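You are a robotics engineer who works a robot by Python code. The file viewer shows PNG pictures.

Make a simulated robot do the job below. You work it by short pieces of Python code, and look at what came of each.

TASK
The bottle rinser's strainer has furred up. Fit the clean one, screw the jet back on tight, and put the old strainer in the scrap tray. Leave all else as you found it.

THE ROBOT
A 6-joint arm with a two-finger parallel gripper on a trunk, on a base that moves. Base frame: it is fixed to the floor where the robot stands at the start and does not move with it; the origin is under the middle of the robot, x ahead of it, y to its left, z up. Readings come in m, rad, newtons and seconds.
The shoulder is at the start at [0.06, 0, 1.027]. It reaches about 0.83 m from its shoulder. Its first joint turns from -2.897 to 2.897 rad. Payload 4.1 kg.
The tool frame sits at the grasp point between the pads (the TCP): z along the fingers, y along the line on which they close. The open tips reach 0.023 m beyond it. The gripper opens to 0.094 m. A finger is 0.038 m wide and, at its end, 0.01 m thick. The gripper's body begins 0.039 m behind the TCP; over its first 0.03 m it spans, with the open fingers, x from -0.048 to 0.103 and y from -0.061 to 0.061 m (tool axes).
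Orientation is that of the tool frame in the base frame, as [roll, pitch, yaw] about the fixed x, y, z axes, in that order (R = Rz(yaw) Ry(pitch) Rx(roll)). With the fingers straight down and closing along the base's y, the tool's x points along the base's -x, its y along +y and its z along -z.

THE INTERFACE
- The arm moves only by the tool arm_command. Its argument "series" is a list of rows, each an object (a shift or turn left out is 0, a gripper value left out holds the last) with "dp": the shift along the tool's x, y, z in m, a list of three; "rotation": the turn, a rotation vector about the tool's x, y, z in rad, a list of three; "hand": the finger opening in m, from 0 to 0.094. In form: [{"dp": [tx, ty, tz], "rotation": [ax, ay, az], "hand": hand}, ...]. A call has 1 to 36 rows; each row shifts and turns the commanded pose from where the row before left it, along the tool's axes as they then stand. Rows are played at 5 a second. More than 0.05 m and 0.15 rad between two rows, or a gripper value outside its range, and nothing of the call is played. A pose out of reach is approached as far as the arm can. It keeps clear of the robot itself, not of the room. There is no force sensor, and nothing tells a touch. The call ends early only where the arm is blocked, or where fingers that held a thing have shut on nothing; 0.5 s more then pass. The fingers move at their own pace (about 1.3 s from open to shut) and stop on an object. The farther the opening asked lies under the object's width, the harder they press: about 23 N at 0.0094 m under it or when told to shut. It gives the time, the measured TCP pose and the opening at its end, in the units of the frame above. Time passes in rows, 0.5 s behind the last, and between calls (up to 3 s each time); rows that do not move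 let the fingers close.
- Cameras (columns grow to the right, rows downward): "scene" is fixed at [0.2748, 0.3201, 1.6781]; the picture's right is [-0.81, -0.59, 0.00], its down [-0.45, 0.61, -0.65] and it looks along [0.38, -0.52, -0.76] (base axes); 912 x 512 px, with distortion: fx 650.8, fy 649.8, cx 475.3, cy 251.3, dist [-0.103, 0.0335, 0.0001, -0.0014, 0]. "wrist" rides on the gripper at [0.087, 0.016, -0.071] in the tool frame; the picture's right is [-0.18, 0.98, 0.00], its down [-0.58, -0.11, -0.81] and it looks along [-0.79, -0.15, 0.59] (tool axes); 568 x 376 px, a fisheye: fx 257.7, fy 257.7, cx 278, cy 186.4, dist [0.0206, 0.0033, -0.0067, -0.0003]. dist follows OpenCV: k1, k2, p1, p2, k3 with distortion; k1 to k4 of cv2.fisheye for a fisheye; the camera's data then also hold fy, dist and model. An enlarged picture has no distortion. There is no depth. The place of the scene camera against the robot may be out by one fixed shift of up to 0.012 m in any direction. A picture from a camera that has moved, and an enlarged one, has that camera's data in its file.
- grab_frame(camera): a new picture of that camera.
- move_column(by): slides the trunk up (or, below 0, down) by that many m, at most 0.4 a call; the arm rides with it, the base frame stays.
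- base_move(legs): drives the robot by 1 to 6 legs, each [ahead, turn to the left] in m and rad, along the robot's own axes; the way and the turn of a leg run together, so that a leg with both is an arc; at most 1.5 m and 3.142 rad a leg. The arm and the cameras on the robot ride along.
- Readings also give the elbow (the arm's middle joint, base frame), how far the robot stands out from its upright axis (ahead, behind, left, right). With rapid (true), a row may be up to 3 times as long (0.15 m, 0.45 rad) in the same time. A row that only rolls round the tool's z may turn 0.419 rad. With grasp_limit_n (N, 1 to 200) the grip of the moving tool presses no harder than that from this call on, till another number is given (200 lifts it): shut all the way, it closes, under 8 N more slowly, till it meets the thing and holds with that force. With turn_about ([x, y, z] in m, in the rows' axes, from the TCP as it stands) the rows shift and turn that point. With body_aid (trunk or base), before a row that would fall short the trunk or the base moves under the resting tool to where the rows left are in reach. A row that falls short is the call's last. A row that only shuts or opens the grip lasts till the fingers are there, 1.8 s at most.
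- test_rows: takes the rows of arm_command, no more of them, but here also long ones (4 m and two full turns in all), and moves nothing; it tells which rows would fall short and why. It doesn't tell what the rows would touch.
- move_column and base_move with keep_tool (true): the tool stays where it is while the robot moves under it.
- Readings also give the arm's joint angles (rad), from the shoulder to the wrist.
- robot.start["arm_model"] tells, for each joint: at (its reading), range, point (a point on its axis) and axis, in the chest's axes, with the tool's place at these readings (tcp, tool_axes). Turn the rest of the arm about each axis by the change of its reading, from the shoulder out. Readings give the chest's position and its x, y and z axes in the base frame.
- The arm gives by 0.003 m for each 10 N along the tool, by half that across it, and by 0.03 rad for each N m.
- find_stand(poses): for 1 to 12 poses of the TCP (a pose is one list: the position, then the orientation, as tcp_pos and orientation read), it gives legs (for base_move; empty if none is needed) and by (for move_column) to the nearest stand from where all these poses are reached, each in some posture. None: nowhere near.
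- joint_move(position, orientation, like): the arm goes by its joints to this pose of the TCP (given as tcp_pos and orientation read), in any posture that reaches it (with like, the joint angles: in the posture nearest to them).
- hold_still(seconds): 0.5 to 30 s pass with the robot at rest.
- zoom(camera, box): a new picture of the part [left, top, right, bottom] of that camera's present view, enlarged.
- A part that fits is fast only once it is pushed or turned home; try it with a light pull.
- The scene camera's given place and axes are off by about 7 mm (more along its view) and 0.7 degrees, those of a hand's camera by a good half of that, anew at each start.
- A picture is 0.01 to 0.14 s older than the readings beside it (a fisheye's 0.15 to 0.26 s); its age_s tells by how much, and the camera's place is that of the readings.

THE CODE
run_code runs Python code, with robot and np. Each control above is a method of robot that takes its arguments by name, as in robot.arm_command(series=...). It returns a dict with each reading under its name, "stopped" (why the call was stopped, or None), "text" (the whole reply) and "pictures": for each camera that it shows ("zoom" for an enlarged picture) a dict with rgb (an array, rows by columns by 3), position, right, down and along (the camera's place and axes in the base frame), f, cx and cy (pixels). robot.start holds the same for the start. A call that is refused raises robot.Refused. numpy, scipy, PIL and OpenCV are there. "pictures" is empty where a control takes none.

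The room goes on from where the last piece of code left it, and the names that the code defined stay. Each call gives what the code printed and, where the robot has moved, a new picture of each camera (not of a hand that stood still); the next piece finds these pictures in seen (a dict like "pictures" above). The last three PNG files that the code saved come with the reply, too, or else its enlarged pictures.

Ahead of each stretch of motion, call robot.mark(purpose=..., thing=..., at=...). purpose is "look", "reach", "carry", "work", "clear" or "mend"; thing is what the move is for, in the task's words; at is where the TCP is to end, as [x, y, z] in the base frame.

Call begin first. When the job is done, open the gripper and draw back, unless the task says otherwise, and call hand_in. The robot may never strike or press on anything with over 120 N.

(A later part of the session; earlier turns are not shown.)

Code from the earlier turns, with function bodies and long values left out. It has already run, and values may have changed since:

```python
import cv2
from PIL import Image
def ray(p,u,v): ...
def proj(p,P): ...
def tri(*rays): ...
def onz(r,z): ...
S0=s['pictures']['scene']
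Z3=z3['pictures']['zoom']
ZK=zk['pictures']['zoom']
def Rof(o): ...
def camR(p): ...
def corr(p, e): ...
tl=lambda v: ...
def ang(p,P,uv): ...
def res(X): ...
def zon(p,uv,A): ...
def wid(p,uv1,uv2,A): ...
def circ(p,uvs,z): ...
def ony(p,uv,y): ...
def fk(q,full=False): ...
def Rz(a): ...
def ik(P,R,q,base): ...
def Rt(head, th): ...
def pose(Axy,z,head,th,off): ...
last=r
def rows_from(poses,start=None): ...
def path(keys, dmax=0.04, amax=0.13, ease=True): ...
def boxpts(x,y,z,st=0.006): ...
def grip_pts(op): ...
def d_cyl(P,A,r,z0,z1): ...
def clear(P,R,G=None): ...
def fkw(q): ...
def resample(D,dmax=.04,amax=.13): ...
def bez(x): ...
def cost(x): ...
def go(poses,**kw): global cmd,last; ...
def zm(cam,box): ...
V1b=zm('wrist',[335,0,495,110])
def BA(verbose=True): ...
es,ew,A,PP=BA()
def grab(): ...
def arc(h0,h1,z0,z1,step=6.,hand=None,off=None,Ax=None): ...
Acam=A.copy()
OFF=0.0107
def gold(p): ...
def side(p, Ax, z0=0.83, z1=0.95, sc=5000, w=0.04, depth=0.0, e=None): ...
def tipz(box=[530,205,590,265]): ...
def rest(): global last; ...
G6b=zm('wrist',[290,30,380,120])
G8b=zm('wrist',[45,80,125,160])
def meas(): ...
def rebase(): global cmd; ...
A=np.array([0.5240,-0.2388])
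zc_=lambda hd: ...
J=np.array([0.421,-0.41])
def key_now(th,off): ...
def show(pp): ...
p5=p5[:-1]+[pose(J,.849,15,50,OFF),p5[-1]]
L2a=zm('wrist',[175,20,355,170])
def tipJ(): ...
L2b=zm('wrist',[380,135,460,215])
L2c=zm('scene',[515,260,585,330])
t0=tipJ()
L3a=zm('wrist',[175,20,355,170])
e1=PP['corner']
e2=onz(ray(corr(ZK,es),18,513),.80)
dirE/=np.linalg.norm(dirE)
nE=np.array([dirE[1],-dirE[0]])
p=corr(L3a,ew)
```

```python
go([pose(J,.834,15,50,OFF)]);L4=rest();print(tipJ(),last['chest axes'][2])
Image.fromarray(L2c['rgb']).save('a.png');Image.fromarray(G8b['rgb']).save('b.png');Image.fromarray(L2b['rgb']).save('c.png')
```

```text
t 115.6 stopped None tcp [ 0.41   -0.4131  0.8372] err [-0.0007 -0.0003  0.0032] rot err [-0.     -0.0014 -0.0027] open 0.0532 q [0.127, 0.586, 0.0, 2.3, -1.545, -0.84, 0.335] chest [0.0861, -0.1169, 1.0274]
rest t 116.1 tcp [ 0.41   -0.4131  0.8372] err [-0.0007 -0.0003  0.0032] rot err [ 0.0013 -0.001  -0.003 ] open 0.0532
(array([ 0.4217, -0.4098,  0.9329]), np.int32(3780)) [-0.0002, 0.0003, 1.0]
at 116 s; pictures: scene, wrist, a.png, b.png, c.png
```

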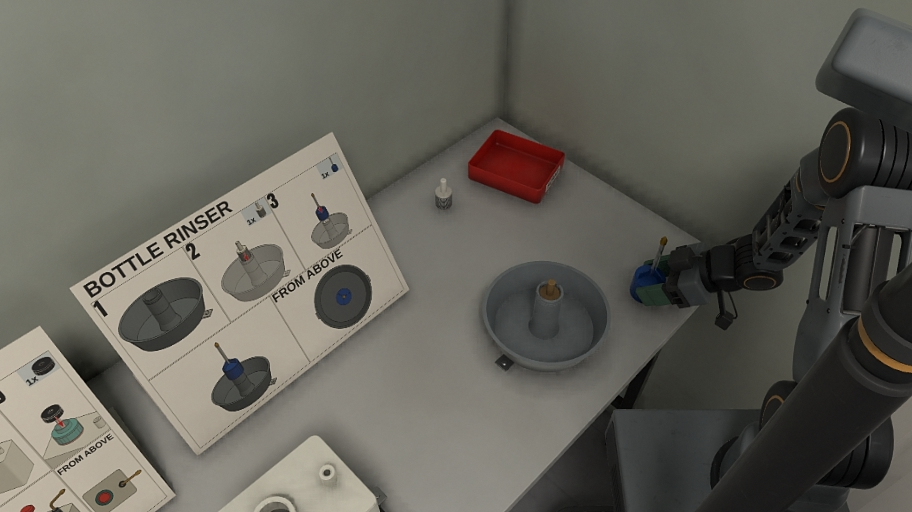

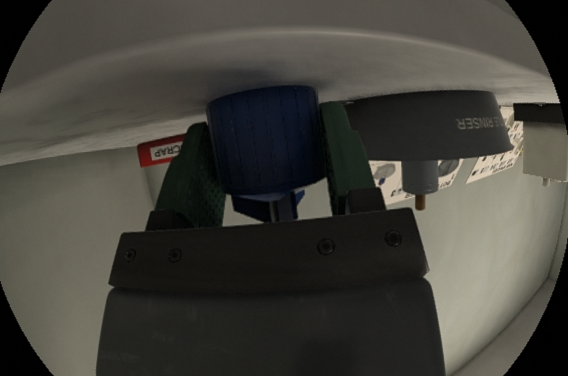

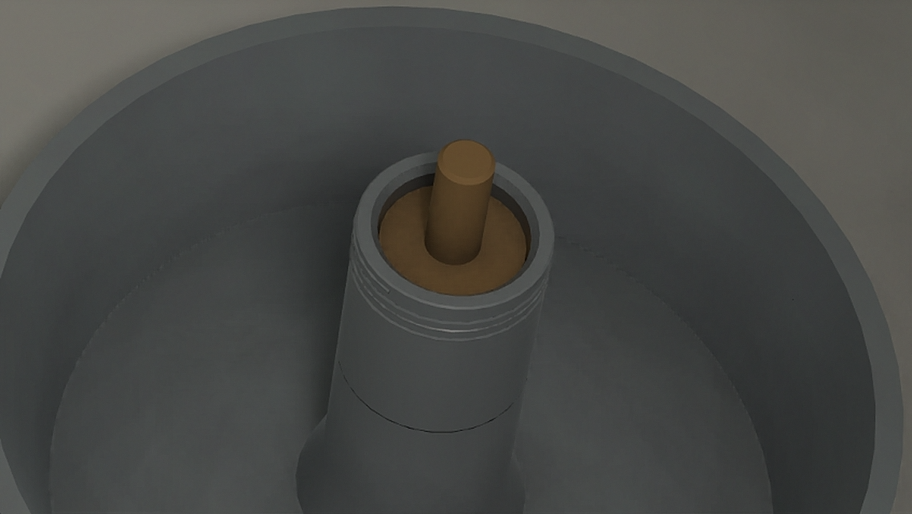

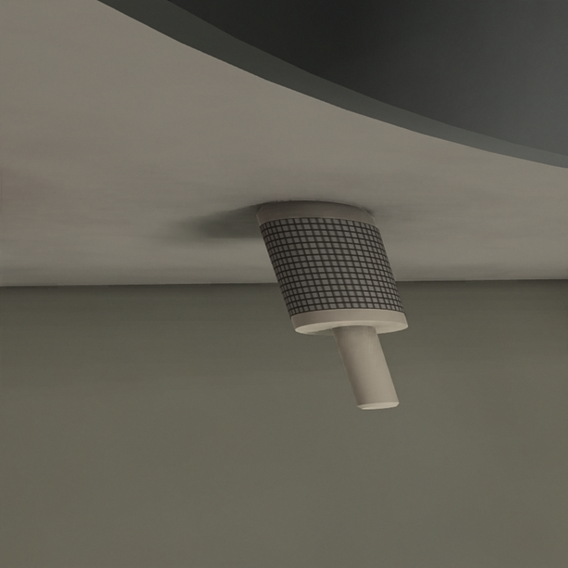

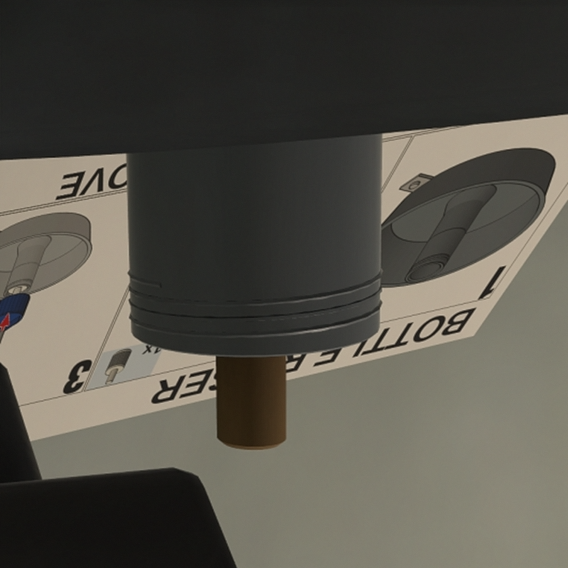

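```python
p=corr(L2c,es);print('stem top',zon(p,(467,159),Acam),'post top',zon(p,(454,227),Acam),wid(p,(355,218),(554,236),Acam),'bore',wid(p,(376,220),(532,235),Acam))
p=corr(L2b,ew);print('stem top',zon(p,(252,444),Acam),'post top',zon(p,(256,329),Acam))
rs=[ray(corr(Z3,es),216,283),ray(corr(V1b,ew),334,375),ray(corr(G6b,ew),351,458),ray(corr(G8b,ew),378,406)]
print(tri(*rs),tri(*rs[1:]),tri(rs[0],*rs[2:]))
def clearJ(P,R,op):
    W=P+grip_pts(op)@R.T
    return np.array([d_cyl(W,J,.0055,.84,.947),d_cyl(W,J,.027,.8,.867),d_cyl(W,A,.006,.89,.923),d_cyl(W,A,.021,.8,.9),d_cyl(W,A,.102,.8,.855)])
OS=.005
p6=path([[*J,.8365,15,50,OFF],[*J,.90,15,50,.03],[J[0],J[1]+.008,.965,15,50,.04],[.47,-.31,.985,16,50,.035],[*A,.955,18,50,.02],[*A,.94,18,50,.01]],dmax=.035)
for P,R in p6: print(P,clearJ(P,R,.075).round(3))
show(p6)
```

```text
stem top [ 0.5249 -0.2388  0.923 ] post top [ 0.5252 -0.2387  0.8996] (np.float64(0.8996), np.float64(0.042)) bore (np.float64(0.8994), np.float64(0.0329))
stem top [ 0.5238 -0.2375  0.9226] post top [ 0.5233 -0.2368  0.8986]
(array([ 0.8314, -0.3593,  0.8677]), [0.0012, 0.0011, 0.0012, 0.0003]) (array([ 0.8303, -0.3583,  0.8676]), [0.0008, 0.0011, 0.0005]) (array([ 0.8317, -0.3591,  0.868 ]), [0.0012, 0.001, 0.0005])
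[ 0.4051 -0.4143  0.8523] [0.022 0.011 0.156 0.136 0.055]
[ 0.3955 -0.4168  0.8845] [0.032 0.012 0.16  0.145 0.07 ]
[ 0.3888 -0.418   0.9174] [0.032 0.029 0.165 0.151 0.093]
[ 0.3838 -0.4158  0.9506] [0.029 0.058 0.169 0.16  0.114]
[ 0.3887 -0.3974  0.9736] [0.018 0.077 0.159 0.155 0.118]
[ 0.4048 -0.3687  0.9804] [0.004 0.084 0.134 0.133 0.107]
[ 0.4225 -0.3402  0.984 ] [0.023 0.088 0.11  0.112 0.102]
[ 0.4416 -0.3126  0.9847] [0.05  0.096 0.088 0.092 0.1  ]
[ 0.4627 -0.2867  0.9804] [0.065 0.104 0.065 0.069 0.096]
[ 0.4846 -0.2627  0.9718] [0.084 0.106 0.045 0.05  0.087]
[ 0.5055 -0.2448  0.954 ] [0.094 0.108 0.033 0.031 0.059]
[ 0.5145 -0.2419  0.94  ] [0.091 0.106 0.032 0.02  0.042]
[ 0.405 -0.414  0.852] wrist [ 0.274 -0.449  0.966] cam [ 0.284 -0.43   0.83 ] [ 0.15  0.53  0.    2.31 -1.6  -0.84  0.39] 0.0 0.25
[ 0.396 -0.417  0.884] wrist [ 0.265 -0.452  0.998] cam [ 0.275 -0.433  0.862] [ 0.18  0.42  0.    2.34 -1.71 -0.86  0.51] 0.0 0.23
[ 0.389 -0.418  0.917] wrist [ 0.258 -0.453  1.031] cam [ 0.268 -0.434  0.895] [ 0.2   0.31  0.    2.35 -1.8  -0.89  0.63] 0.0 0.22
[ 0.384 -0.416  0.951] wrist [ 0.253 -0.451  1.064] cam [ 0.263 -0.432  0.928] [ 0.21  0.2   0.    2.35 -1.89 -0.92  0.75] 0.0 0.21
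[ 0.389 -0.397  0.974] wrist [ 0.258 -0.433  1.087] cam [ 0.268 -0.413  0.951] [ 0.17  0.1   0.    2.39 -1.91 -0.92  0.84] 0.0 0.17
[ 0.405 -0.369  0.98 ] wrist [ 0.274 -0.405  1.094] cam [ 0.284 -0.385  0.958] [ 0.07  0.04  0.    2.44 -1.86 -0.87  0.88] 0.0 0.12
[ 0.422 -0.34   0.984] wrist [ 0.292 -0.377  1.098] cam [ 0.302 -0.358  0.961] [-0.04 -0.01  0.    2.48 -1.8  -0.81  0.91] 0.0 0.09
[ 0.442 -0.313  0.985] wrist [ 0.311 -0.35   1.099] cam [ 0.321 -0.331  0.962] [-0.16 -0.03  0.    2.5  -1.73 -0.74  0.93] 0.0 0.06
[ 0.463 -0.287  0.98 ] wrist [ 0.333 -0.326  1.094] cam [ 0.342 -0.306  0.958] [-0.28 -0.02  0.    2.5  -1.63 -0.67  0.92] 0.0 0.06
[ 0.485 -0.263  0.972] wrist [ 0.355 -0.303  1.086] cam [ 0.365 -0.284  0.949] [-0.4   0.03  0.    2.49 -1.5  -0.61  0.87] 0.0 0.08
[ 0.506 -0.245  0.954] wrist [ 0.377 -0.287  1.068] cam [ 0.386 -0.267  0.931] [-0.49  0.11  0.    2.46 -1.34 -0.57  0.75] 0.0 0.1
[ 0.514 -0.242  0.94 ] wrist [ 0.386 -0.284  1.054] cam [ 0.395 -0.264  0.917] [-0.51  0.17  0.    2.45 -1.25 -0.57  0.67] 0.0 0.12
every row is in reach
at 116 s; pictures: scene, wrist
```

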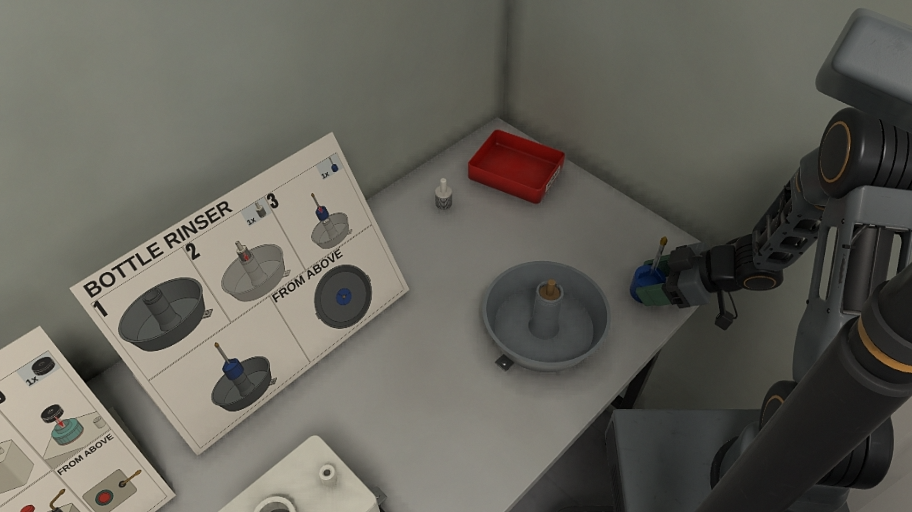

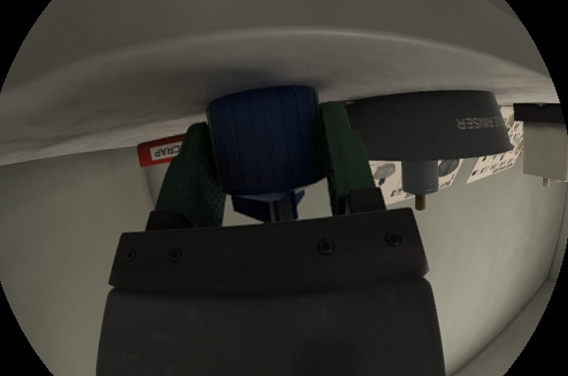

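```python
HS=20
p6=path([[*J,.8365,15,50,OFF],[*J,.90,15,50,.03],[J[0],J[1]+.006,.985,15,50,.04],[.465,-.32,.997,17,50,.033],[*A,.955,HS,50,.016],[*A,.933,HS,50,OS]],dmax=.035)
print(np.min([clearJ(P,R,.075) for P,R in p6],0))
t=robot.test_rows(series=rows_from(p6))['text'];print(t)
assert 'every row' in t
robot.mark(purpose='clear',thing='jet',at=p6[3][0].tolist())
g=pose(J,.836,15,50,OFF)
go([(*g,None),(*g,.078)]);rest();rebase();print(tipJ())
JW=grab()
robot.mark(purpose='reach',thing='old strainer',at=p6[-1][0].tolist())
go([(P,R,.035 if i>=7 else None) for i,(P,R) in enumerate(p6)])
O1=rest();O1w=grab();O1a=zm('wrist',[195,40,335,180]);O1s=zm('scene',[515,250,595,330]);print(tipJ())
Image.fromarray(side(O1w,Acam,z0=.86,z1=.96,w=.045)).save('a.png');Image.fromarray(O1s['rgb']).save('b.png');Image.fromarray(O1a['rgb']).save('c.png')
```

```text
[0.0189 0.0105 0.0315 0.0169 0.0339]
every row is in reach
t 117.0 stopped None tcp [ 0.4098 -0.4134  0.8356] err [-0.0009 -0.0006 -0.0004] rot err [ 0.0013 -0.001  -0.003 ] open 0.0783 q [0.127, 0.586, 0.0, 2.302, -1.543, -0.84, 0.335] chest [0.0863, -0.1172, 1.0271]
rest t 117.5 tcp [ 0.4098 -0.4134  0.8356] err [-0.0009 -0.0006 -0.0004] rot err [ 0.0013 -0.001  -0.003 ] open 0.0783
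rebase by [-0.0005  0.0001 -0.0002]
(array([ 0.4231, -0.4095,  0.933 ]), np.int32(3765))
t 120.6 stopped None tcp [ 0.5181 -0.2411  0.9339] err [-0.0012 -0.0006  0.0009] rot err [ 0.0011 -0.0042  0.0031] open 0.0352 q [-0.511, 0.211, 0.0, 2.426, -1.26, -0.597, 0.642] chest [0.0861, -0.1171, 1.0272]
rest t 121.1 tcp [ 0.5189 -0.2414  0.934 ] err [-0.0004 -0.0009  0.001 ] rot err [ 0.0005 -0.0044 -0.0007] open 0.0352
(array([ 0.4083, -0.4124,  0.8579]), np.int32(472))
at 121 s; pictures: scene, wrist, a.png, b.png, c.png
```

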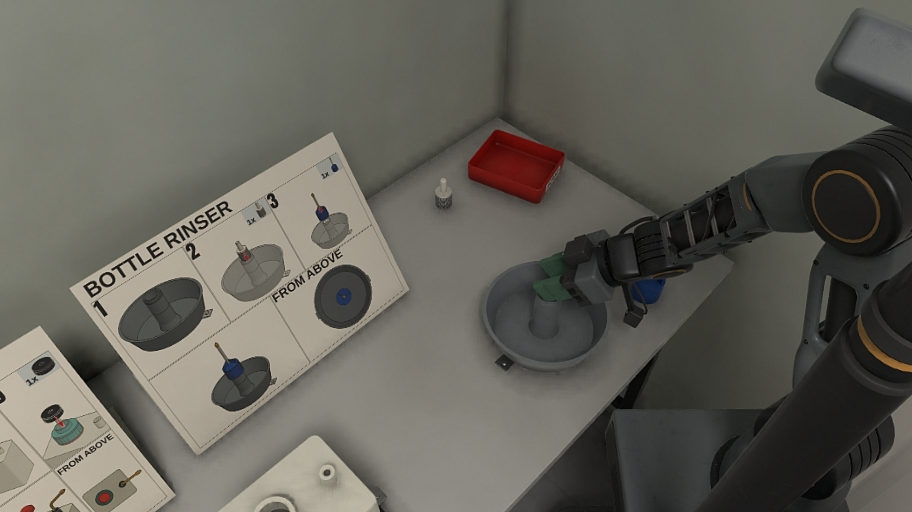

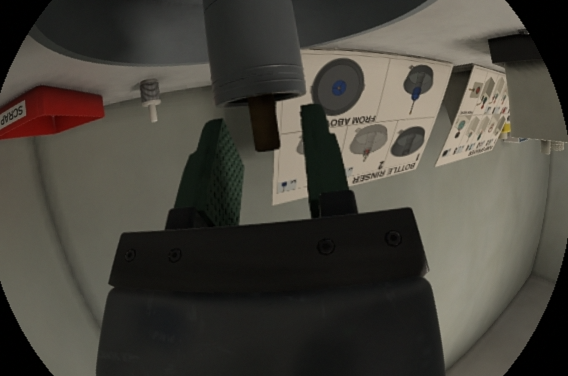

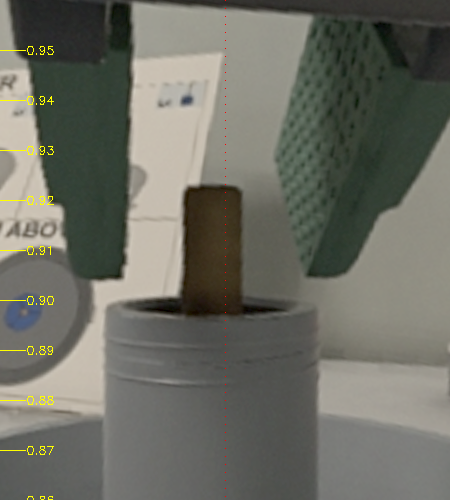

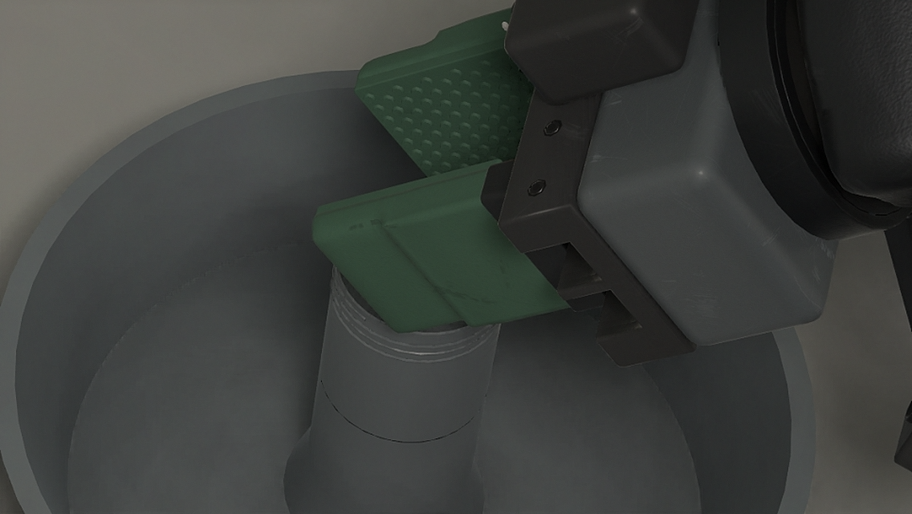

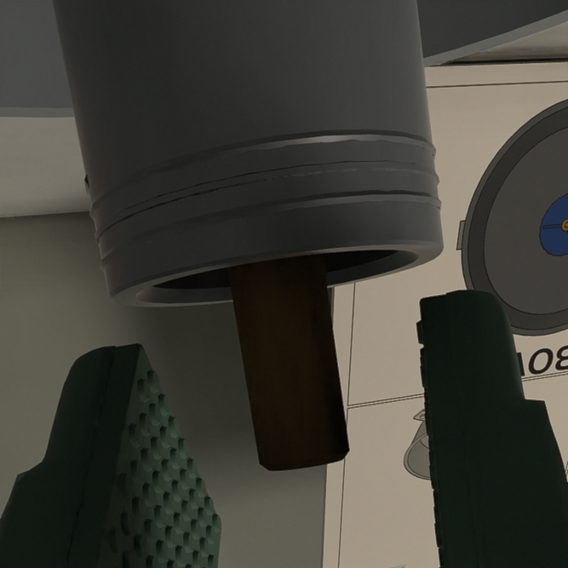

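```python
O1b=zm('wrist',[110,62,190,142])
robot.mark(purpose='reach',thing='old strainer',at=pose(A,.9315,HS,50,OS)[0].tolist())
g=pose(A,.9315,HS,50,OS)
go([(*g,.025),(*g,0.0)])
O2=rest();O2a=zm('wrist',[195,40,335,180]);O2w=grab()
robot.mark(purpose='work',thing='old strainer',at=pose(A,.985,HS,50,OS)[0].tolist())
go([pose(A,z,HS,50,OS) for z in (.934,.939,.946,.954,.963,.972,.980,.985)])
O3=rest();O3w=grab();O3a=zm('wrist',[175,0,345,170]);O3s=zm('scene',[515,245,595,325])
Image.fromarray(O2a['rgb']).save('a.png');Image.fromarray(O3s['rgb']).save('b.png');Image.fromarray((255*(O3a['rgb']/255.)**.6).astype(np.uint8)).save('c.png')
```

```text
t 121.9 stopped None tcp [ 0.5201 -0.2415  0.9321] err [ 0.0008 -0.001   0.0006] rot err [ 0.0005 -0.0044 -0.0007] open 0.0104 q [-0.511, 0.215, 0.0, 2.426, -1.255, -0.599, 0.637] chest [0.0863, -0.1171, 1.0272]
rest t 122.4 tcp [ 0.5201 -0.2416  0.9321] err [ 0.0008 -0.0011  0.0006] rot err [-0.0002 -0.0025 -0.0007] open 0.0105
t 124.4 stopped None tcp [ 0.5204 -0.2404  0.9866] err [0.0011 0.0001 0.0016] rot err [-0.0011 -0.0018 -0.0005] open 0.0105 q [-0.511, 0.058, 0.0, 2.396, -1.538, -0.565, 0.972] chest [0.0863, -0.1171, 1.0272]
rest t 124.9 tcp [ 0.5204 -0.2404  0.9864] err [0.0011 0.0001 0.0014] rot err [ 0.0011 -0.0042 -0.0009] open 0.0105
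at 125 s; pictures: scene, wrist, a.png, b.png, c.png
```

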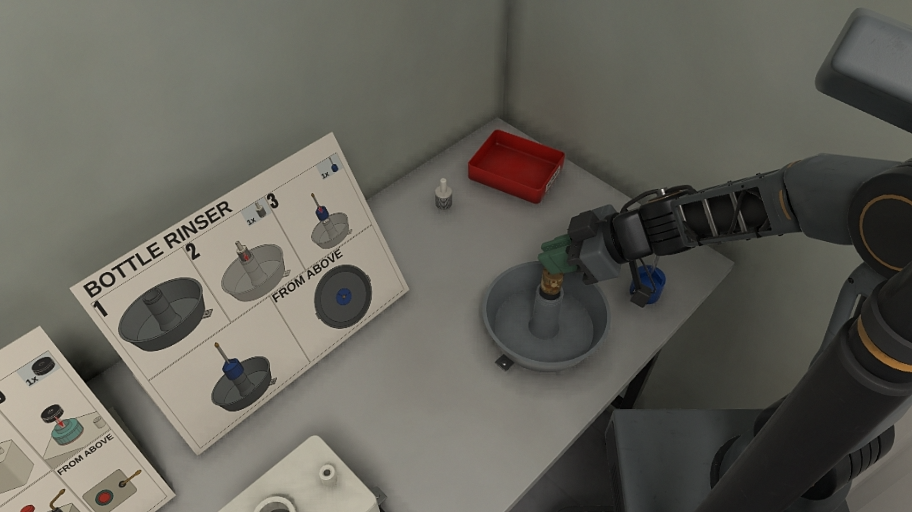

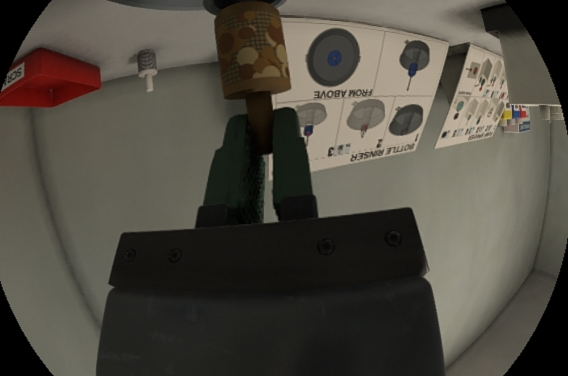

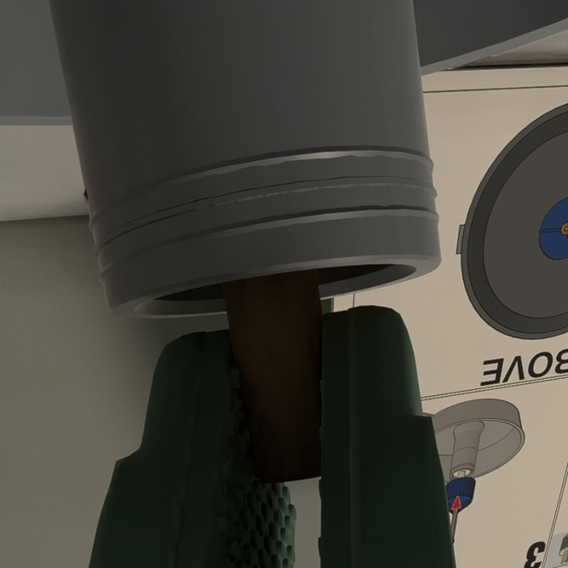

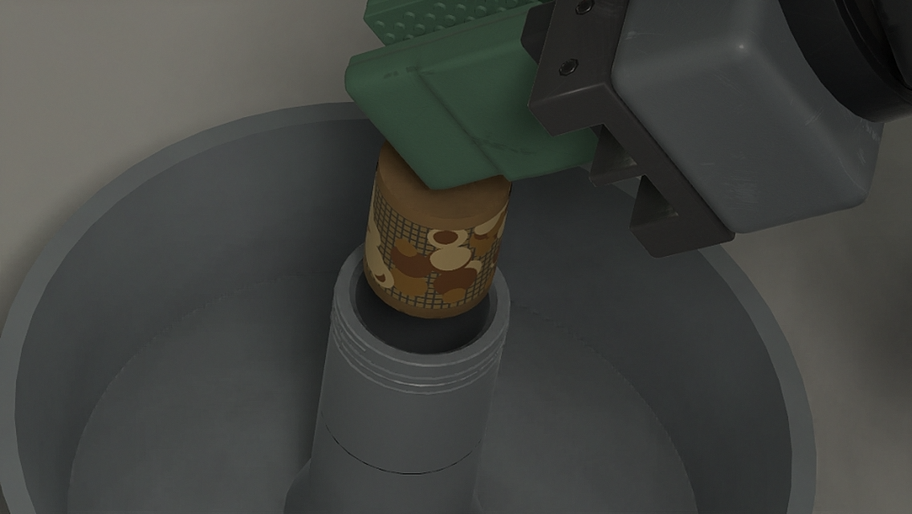

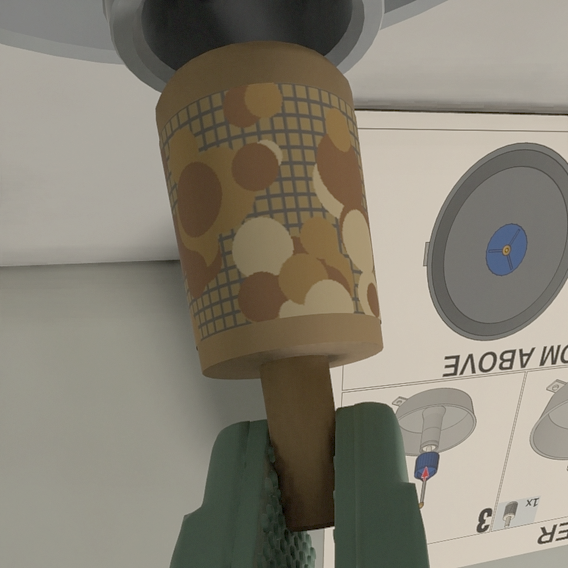

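```python
TR=np.array([.767,-.525]);HT=-3
p7=path([key_now(50,OS),[.60,-.33,.987,14,50,OS],[.745,-.50,.955,-1,50,OS],[*TR,.915,HT,50,OS],[*TR,.885,HT,50,OS]],dmax=.035)
p7+= [pose(TR,.880,HT,50,OS)]
show(p7)
```

```text
[ 0.53  -0.253  0.986] wrist [ 0.402 -0.298  1.099] cam [ 0.41  -0.278  0.963] [-0.49  0.09  0.    2.35 -1.57 -0.57  1.  ] 0.0 0.22
[ 0.551 -0.278  0.987] wrist [ 0.422 -0.32   1.1  ] cam [ 0.431 -0.3    0.964] [-0.46  0.16  0.    2.25 -1.61 -0.57  1.04] 0.0 0.31
[ 0.572 -0.304  0.987] wrist [ 0.442 -0.341  1.101] cam [ 0.451 -0.322  0.964] [-0.43  0.23  0.    2.15 -1.65 -0.57  1.1 ] 0.0 0.41
[ 0.593 -0.329  0.987] wrist [ 0.462 -0.362  1.101] cam [ 0.472 -0.343  0.964] [-0.41  0.31  0.    2.05 -1.7  -0.57  1.16] 0.0 0.52
[ 0.614 -0.354  0.986] wrist [ 0.482 -0.383  1.1  ] cam [ 0.493 -0.364  0.964] [-0.39  0.38  0.    1.94 -1.74 -0.56  1.23] 0.0 0.62
[ 0.636 -0.379  0.985] wrist [ 0.502 -0.403  1.098] cam [ 0.514 -0.384  0.962] [-0.38  0.45  0.    1.83 -1.79 -0.55  1.3 ] 0.0 0.74
[ 0.657 -0.404  0.982] wrist [ 0.523 -0.422  1.095] cam [ 0.535 -0.405  0.959] [-0.36  0.53  0.    1.71 -1.85 -0.54  1.39] 0.0 0.86
[ 0.678 -0.429  0.977] wrist [ 0.543 -0.442  1.091] cam [ 0.557 -0.424  0.955] [-0.35  0.62  0.    1.58 -1.91 -0.53  1.48] 0.0 0.95
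[ 0.7   -0.453  0.972] wrist [ 0.564 -0.461  1.086] cam [ 0.578 -0.444  0.949] [-0.34  0.71  0.    1.45 -1.98 -0.53  1.59] 0.0 0.88
[ 0.721 -0.478  0.964] wrist [ 0.585 -0.48   1.078] cam [ 0.599 -0.464  0.942] [-0.34  0.81  0.    1.29 -2.07 -0.53  1.71] 0.0 0.79
[ 0.741 -0.501  0.954] wrist [ 0.606 -0.499  1.068] cam [ 0.621 -0.483  0.932] [-0.33  0.92  0.    1.12 -2.17 -0.54  1.84] 0.0 0.7
[ 0.757 -0.52   0.933] wrist [ 0.622 -0.513  1.047] cam [ 0.637 -0.498  0.91 ] [-0.33  1.04  0.    0.96 -2.23 -0.54  1.92] 0.0 0.63
[ 0.762 -0.525  0.901] wrist [ 0.627 -0.518  1.015] cam [ 0.642 -0.502  0.879] [-0.32  1.12  0.    0.91 -2.2  -0.52  1.88] 0.0 0.67
[ 0.762 -0.525  0.885] wrist [ 0.627 -0.518  0.999] cam [ 0.642 -0.502  0.862] [-0.32  1.15  0.    0.9  -2.16 -0.51  1.84] 0.0 0.7
[ 0.762 -0.525  0.88 ] wrist [ 0.627 -0.518  0.994] cam [ 0.642 -0.502  0.857] [-0.32  1.16  0.    0.9  -2.15 -0.51  1.83] 0.0 0.71
every row is in reach
at 125 s; pictures: scene, wrist
```

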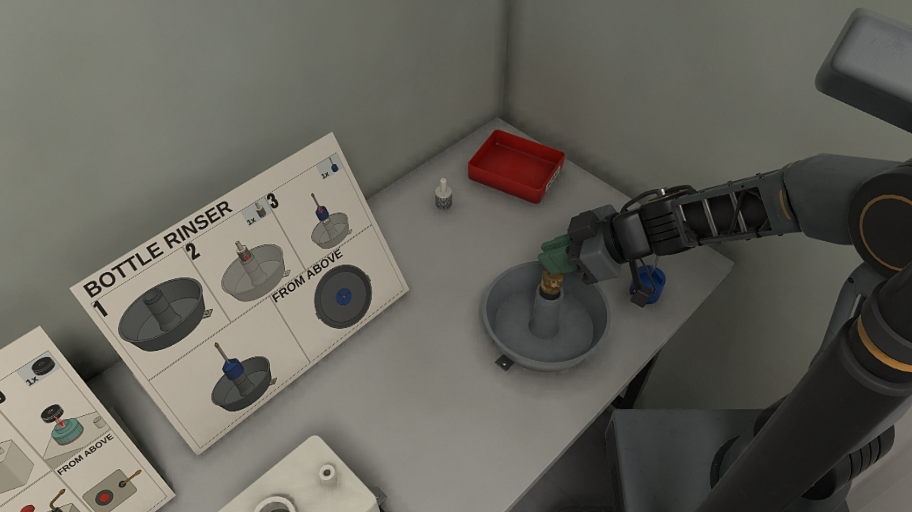

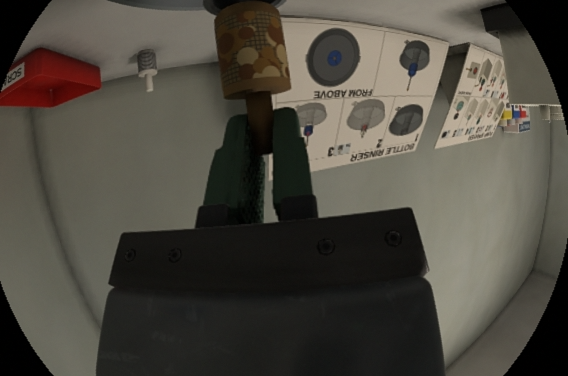

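```python
robot.mark(purpose='carry',thing='old strainer',at=pose(TR,.878,HT,50,OS)[0].tolist())
go(p7);O4=rest();print(last['chest axes'][2]);O4s=zm('scene',[465,120,575,210]);O4a=zm('wrist',[175,0,345,170])
```

```text
t 128.2 stopped None tcp [ 0.761  -0.5256  0.8807] err [-0.001  -0.0009  0.0007] rot err [ 0.0026 -0.0055 -0.0027] open 0.0105 q [-0.325, 1.152, 0.0, 0.906, -2.135, -0.503, 1.82] chest [0.0863, -0.1171, 1.0272]
rest t 128.7 tcp [ 0.761  -0.5255  0.8807] err [-0.001  -0.0008  0.0007] rot err [ 0.0014 -0.0054 -0.0042] open 0.0105
[0.0, 0.0001, 1.0]
at 129 s; pictures: scene, wrist, 184_zoom.png, 185_zoom.png
```

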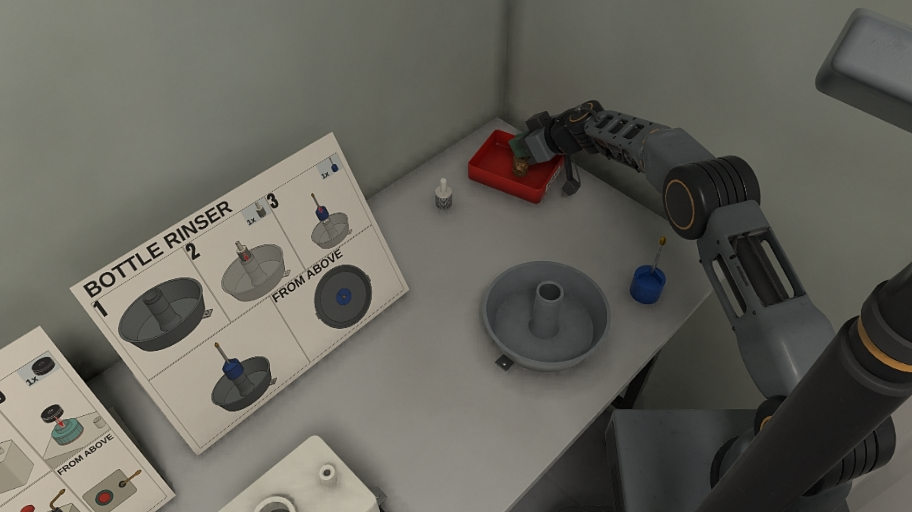

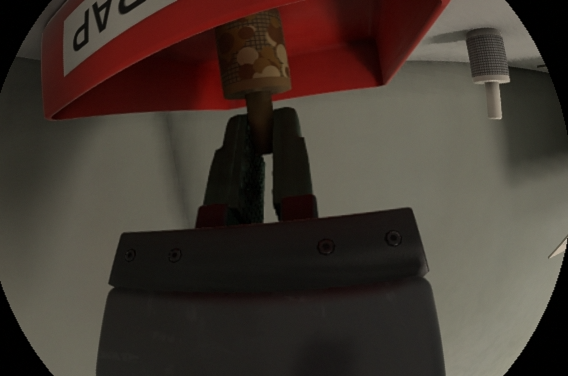

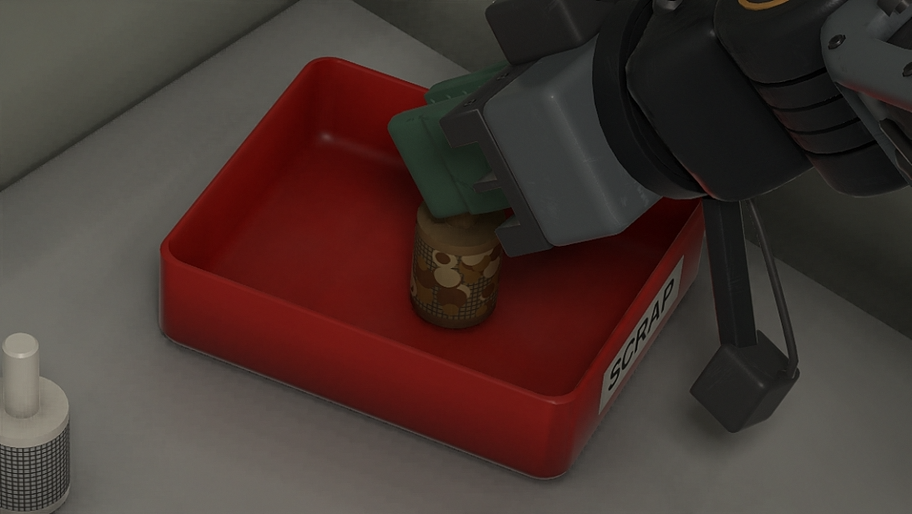

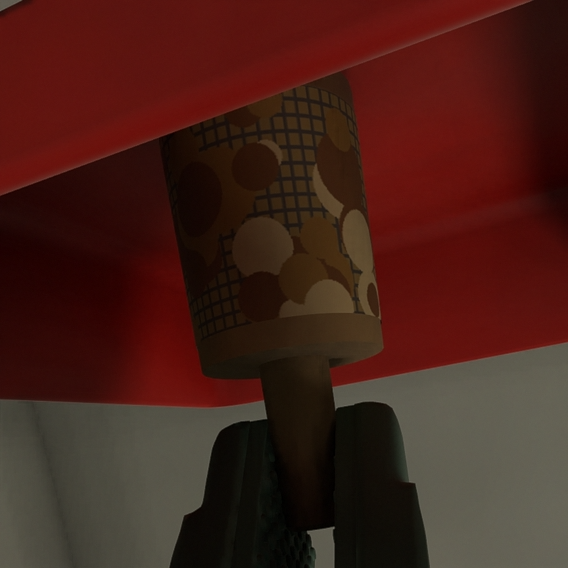

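```python
O4b=zm('wrist',[440,20,545,125])
go([pose(TR,.877,HT,50,OS)]);O5=rest();print(last['chest axes'][2]);O5s=zm('scene',[465,120,575,210])
def shift(a,b,box):
    x0,y0,x1,y1=box;ga=cv2.cvtColor(a['rgb'],cv2.COLOR_RGB2GRAY).astype(np.float32);gb=cv2.cvtColor(b['rgb'],cv2.COLOR_RGB2GRAY).astype(np.float32)
    m=cv2.matchTemplate(gb,ga[y0:y1,x0:x1],cv2.TM_CCOEFF_NORMED);_,v,_,l=cv2.minMaxLoc(m);return l[0]-x0,l[1]-y0,round(v,2)
print(shift(O4s,O5s,(420,250,490,310)),np.diff(proj(corr(O4s,es),[[*TR,.82],[*TR,.817]]),axis=0))
```

```text
t 129.1 stopped None tcp [ 0.7609 -0.5255  0.8806] err [-0.0011 -0.0008  0.0036] rot err [ 0.0013 -0.0064 -0.0032] open 0.0105 q [-0.325, 1.154, 0.0, 0.906, -2.131, -0.501, 1.815] chest [0.0859, -0.1169, 1.0273]
rest t 129.6 tcp [ 0.7609 -0.5255  0.8806] err [-0.0011 -0.0008  0.0036] rot err [ 0.0013 -0.0064 -0.0032] open 0.0105
[-0.0003, 0.0003, 1.0]
(0, 0, 0.99) [[-0.5683  6.33  ]]
at 130 s; pictures: scene, wrist, 187_zoom.png, 190_zoom.png
```

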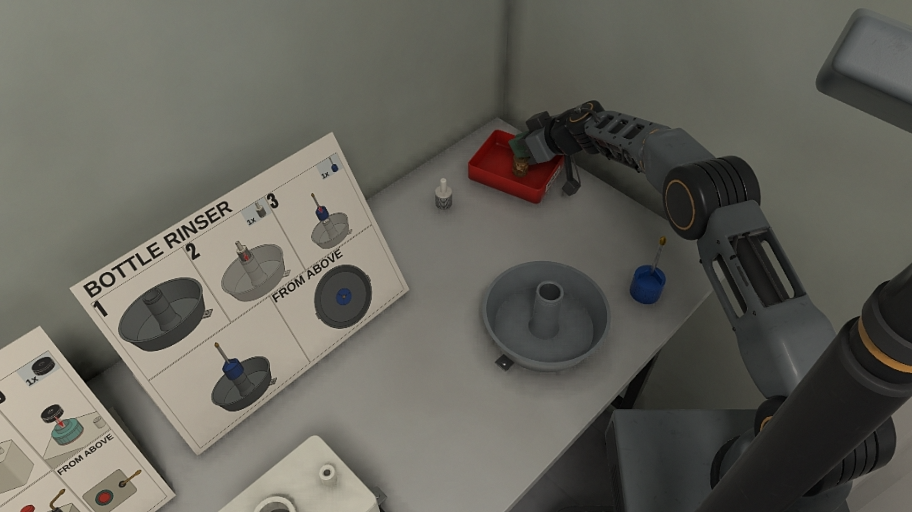

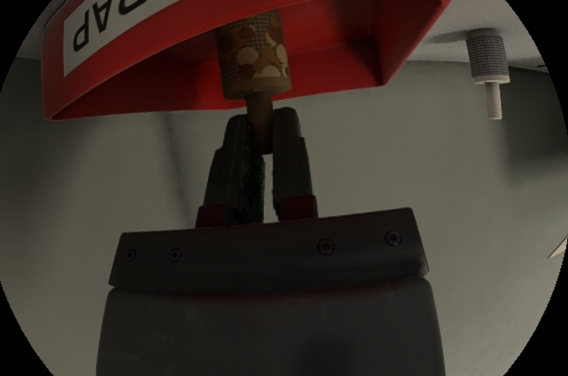

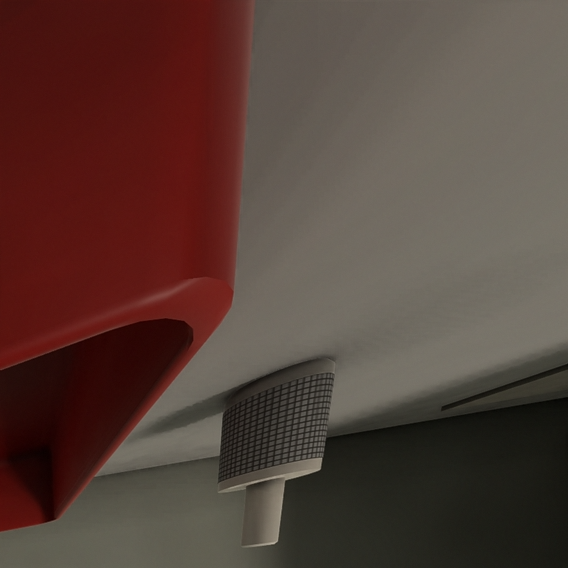

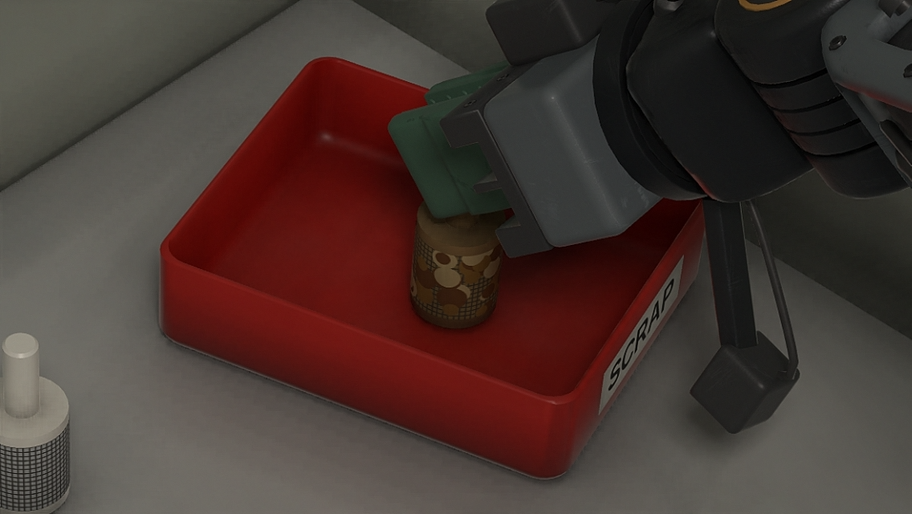

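```python
rs.append(ray(corr(O4b,ew),260,545))
Bt,er=tri(*rs);print(Bt,er,tri(rs[0],rs[-1]))
B=Bt[:2];HB=10
p8=path([[*TR,.88,HT,50,OS],[TR[0],TR[1]+.004,.912,HT,50,OS+.003],[.795,-.445,.922,3,50,.01],[B[0],B[1]-.003,.908,HB,50,.01],[*B,.879,HB,50,OS+.001]],dmax=.03)
show(p8)
print(np.min([[d_cyl(P+grip_pts(.035)@R.T,c,.006,.8,.872) for c in (TR,B)] for P,R in p8],0))
```

```text
[ 0.8307 -0.3587  0.8676] [0.0017, 0.0009, 0.0012, 0.0001, 0.0012] (array([ 0.8306, -0.3591,  0.8677]), [0.0014, 0.0014])
[ 0.761 -0.524  0.895] wrist [ 0.625 -0.517  1.008] cam [ 0.641 -0.502  0.872] [-0.32  1.12  0.    0.92 -2.17 -0.51  1.86] 0.0 0.69
[ 0.761 -0.51   0.916] wrist [ 0.626 -0.505  1.03 ] cam [ 0.641 -0.489  0.894] [-0.34  1.06  0.    0.98 -2.18 -0.51  1.87] 0.0 0.68
[ 0.771 -0.483  0.92 ] wrist [ 0.635 -0.483  1.034] cam [ 0.65  -0.467  0.898] [-0.38  1.03  0.    1.01 -2.17 -0.51  1.86] 0.0 0.69
[ 0.781 -0.455  0.922] wrist [ 0.646 -0.461  1.036] cam [ 0.66  -0.444  0.899] [-0.42  1.02  0.    1.03 -2.16 -0.51  1.85] 0.0 0.7
[ 0.792 -0.428  0.922] wrist [ 0.657 -0.439  1.035] cam [ 0.671 -0.422  0.899] [-0.46  1.02  0.    1.03 -2.16 -0.5   1.85] 0.0 0.7
[ 0.804 -0.402  0.919] wrist [ 0.67  -0.418  1.033] cam [ 0.683 -0.4    0.897] [-0.5   1.03  0.    1.01 -2.17 -0.51  1.85] 0.0 0.69
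[ 0.816 -0.375  0.914] wrist [ 0.683 -0.397  1.028] cam [ 0.695 -0.379  0.892] [-0.54  1.06  0.    0.99 -2.17 -0.51  1.86] 0.0 0.69
[ 0.823 -0.361  0.894] wrist [ 0.689 -0.384  1.007] cam [ 0.701 -0.366  0.871] [-0.57  1.1   0.    0.97 -2.14 -0.49  1.82] 0.0 0.73
[ 0.825 -0.36   0.879] wrist [ 0.691 -0.383  0.993] cam [ 0.703 -0.365  0.856] [-0.57  1.13  0.    0.95 -2.11 -0.48  1.8 ] 0.0 0.75
every row is in reach
[0.0109 0.0109]
at 130 s; pictures: scene, wrist
```

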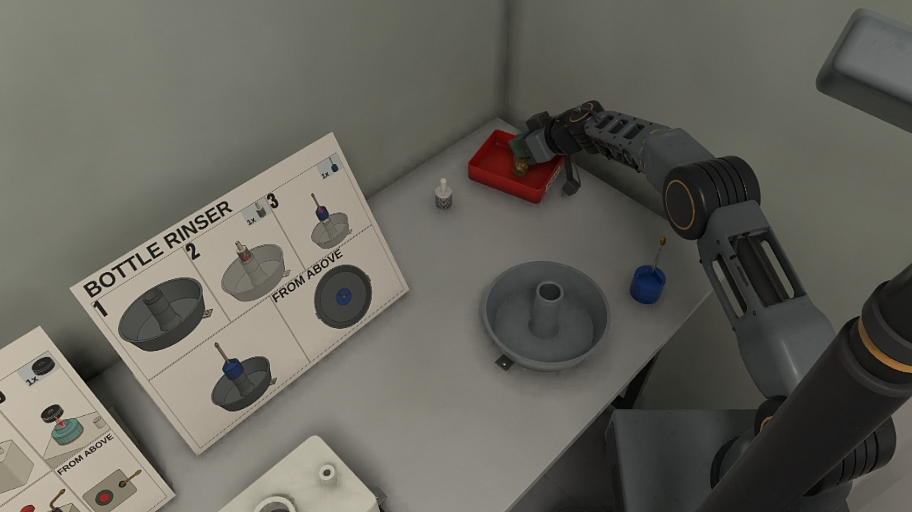

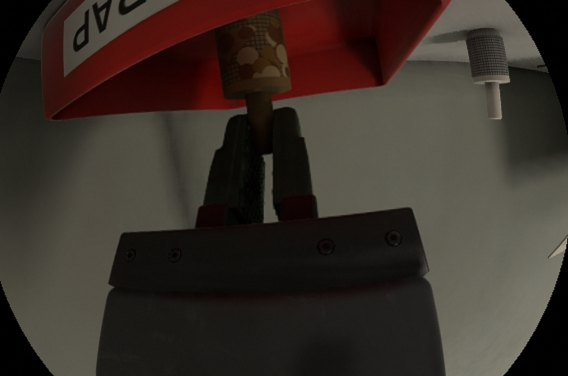

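```python
p8=path([[*TR,.88,HT,50,OS],[TR[0],TR[1]+.003,.917,HT,50,OS+.003],[.795,-.445,.926,3,50,.01],[B[0],B[1]-.003,.912,HB,50,.01],[*B,.879,HB,50,OS+.001]],dmax=.03)
robot.mark(purpose='clear',thing='old strainer',at=p8[1][0].tolist())
g=pose(TR,.8795,HT,50,OS)
go([(*g,None),(*g,.035)]);rest();rebase()
robot.mark(purpose='reach',thing='clean strainer',at=p8[-1][0].tolist())
go(p8);N1=rest();N1w=grab();N1a=zm('wrist',[175,0,345,170]);N1s=zm('scene',[410,140,540,230])
Image.fromarray(side(N1w,B,z0=.79,z1=.90,w=.045)).save('a.png');Image.fromarray(N1s['rgb']).save('b.png');Image.fromarray((255*(N1a['rgb']/255.)**.6).astype(np.uint8)).save('c.png')
```

```text
t 130.5 stopped None tcp [ 0.7617 -0.5254  0.8795] err [-0.0003 -0.0007  0.    ] rot err [ 0.0013 -0.0064 -0.0032] open 0.0345 q [-0.325, 1.154, 0.0, 0.909, -2.126, -0.499, 1.81] chest [0.0864, -0.1172, 1.0271]
rest t 131.0 tcp [ 0.7618 -0.5254  0.8799] err [-0.0002 -0.0007  0.0004] rot err [ 0.0013 -0.0064 -0.0032] open 0.0345
rebase by [-0.0002 -0.0003  0.0002]
t 133.4 stopped None tcp [ 0.8257 -0.3594  0.8797] err [0.0009 0.0004 0.0007] rot err [ 0.003   0.0002 -0.0054] open 0.0345 q [-0.571, 1.133, 0.0, 0.946, -2.122, -0.478, 1.815] chest [0.0865, -0.1171, 1.0272]
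rest t 133.9 tcp [ 0.8254 -0.3597  0.88  ] err [0.0006 0.0001 0.001 ] rot err [ 0.003   0.0002 -0.0054] open 0.0345
at 134 s; pictures: scene, wrist, a.png, b.png, c.png
```

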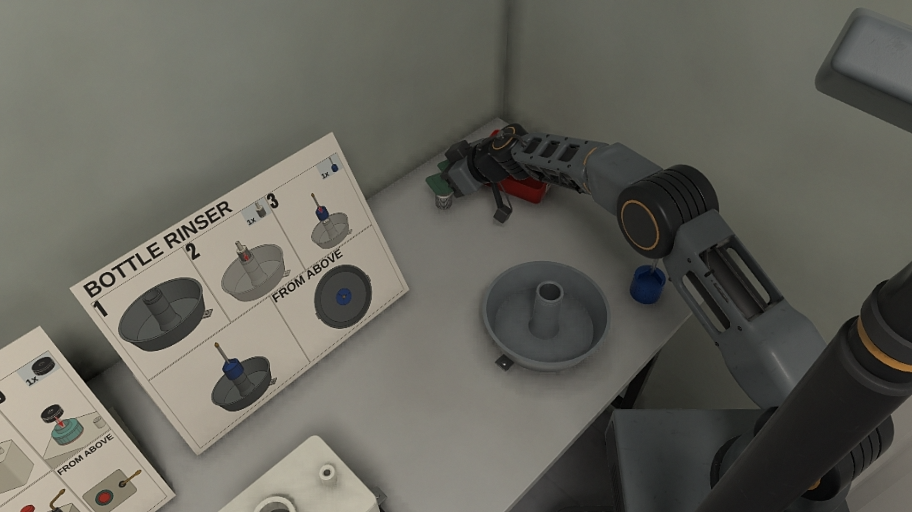

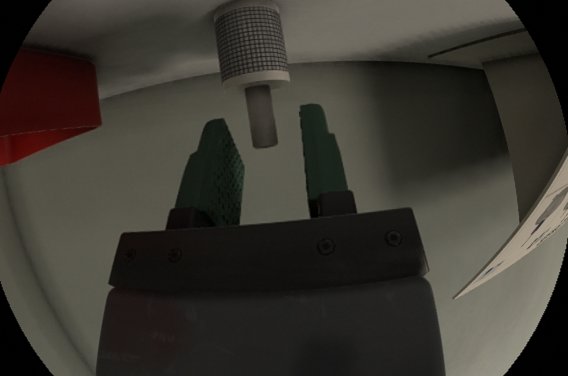

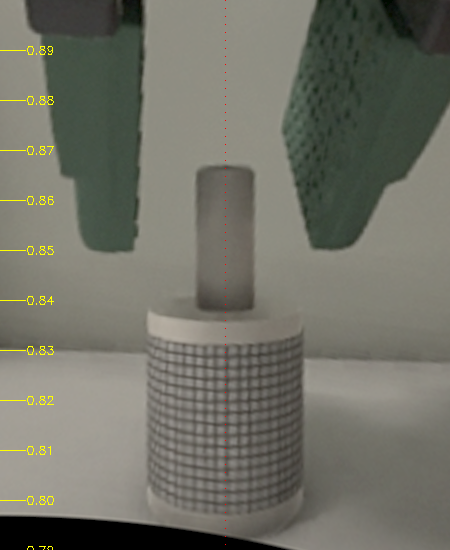

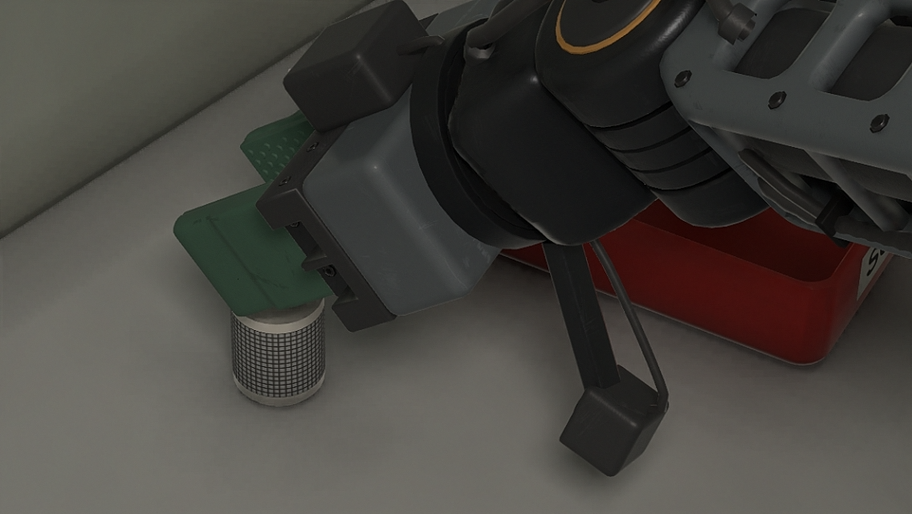

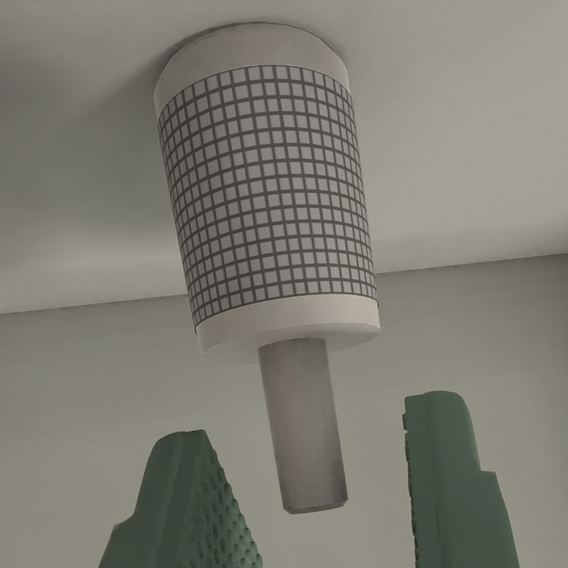

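```python
g=pose(B,.8763,HB,50,OS)
p9=path([[*B,.8763,HB,50,OS],[B[0]-.005,B[1]+.002,.92,HB,50,OS],[.72,-.315,.985,14,50,OS],[A[0]+.02,A[1]-.008,.995,HS-.5,50,OS],[*A,.983,HS,50,OS]],dmax=.033)
t=robot.test_rows(series=rows_from([g]+p9))['text'];print(t);assert 'every row' in t
robot.mark(purpose='reach',thing='clean strainer',at=g[0].tolist())
go([(*g,.025),(*g,0.0)]);N2=rest();N2a=zm('wrist',[175,0,345,170])
assert .008<last['opening']<.014
robot.mark(purpose='carry',thing='clean strainer',at=p9[-1][0].tolist())
go(p9)
N3=rest();N3w=grab();N3a=zm('wrist',[175,0,345,170]);N3s=zm('scene',[515,245,595,325])
gam=lambda p:(255*(p['rgb']/255.)**.6).astype(np.uint8)
Image.fromarray(N3s['rgb']).save('b.png');Image.fromarray(np.hstack([gam(O3a),gam(N3a)])).save('c.png')
```

```text
every row is in reach
t 134.8 stopped None tcp [ 0.8246 -0.3602  0.8778] err [-0.0012 -0.0006  0.0015] rot err [ 0.0017 -0.     -0.007 ] open 0.0105 q [-0.569, 1.138, 0.0, 0.946, -2.117, -0.476, 1.808] chest [0.0864, -0.1171, 1.0272]
rest t 135.3 tcp [ 0.8246 -0.3602  0.8778] err [-0.0012 -0.0006  0.0015] rot err [ 0.003   0.0002 -0.0054] open 0.0105
t 138.4 stopped None tcp [ 0.5185 -0.2416  0.982 ] err [-0.0008 -0.0011 -0.001 ] rot err [ 0.0017  0.0003 -0.0035] open 0.0104 q [-0.511, 0.063, 0.0, 2.4, -1.529, -0.564, 0.965] chest [0.0863, -0.1171, 1.0272]
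rest t 138.9 tcp [ 0.5188 -0.2418  0.982 ] err [-0.0005 -0.0013 -0.001 ] rot err [ 0.0017  0.0003 -0.0035] open 0.0104
at 139 s; pictures: scene, wrist, b.png, c.png
```

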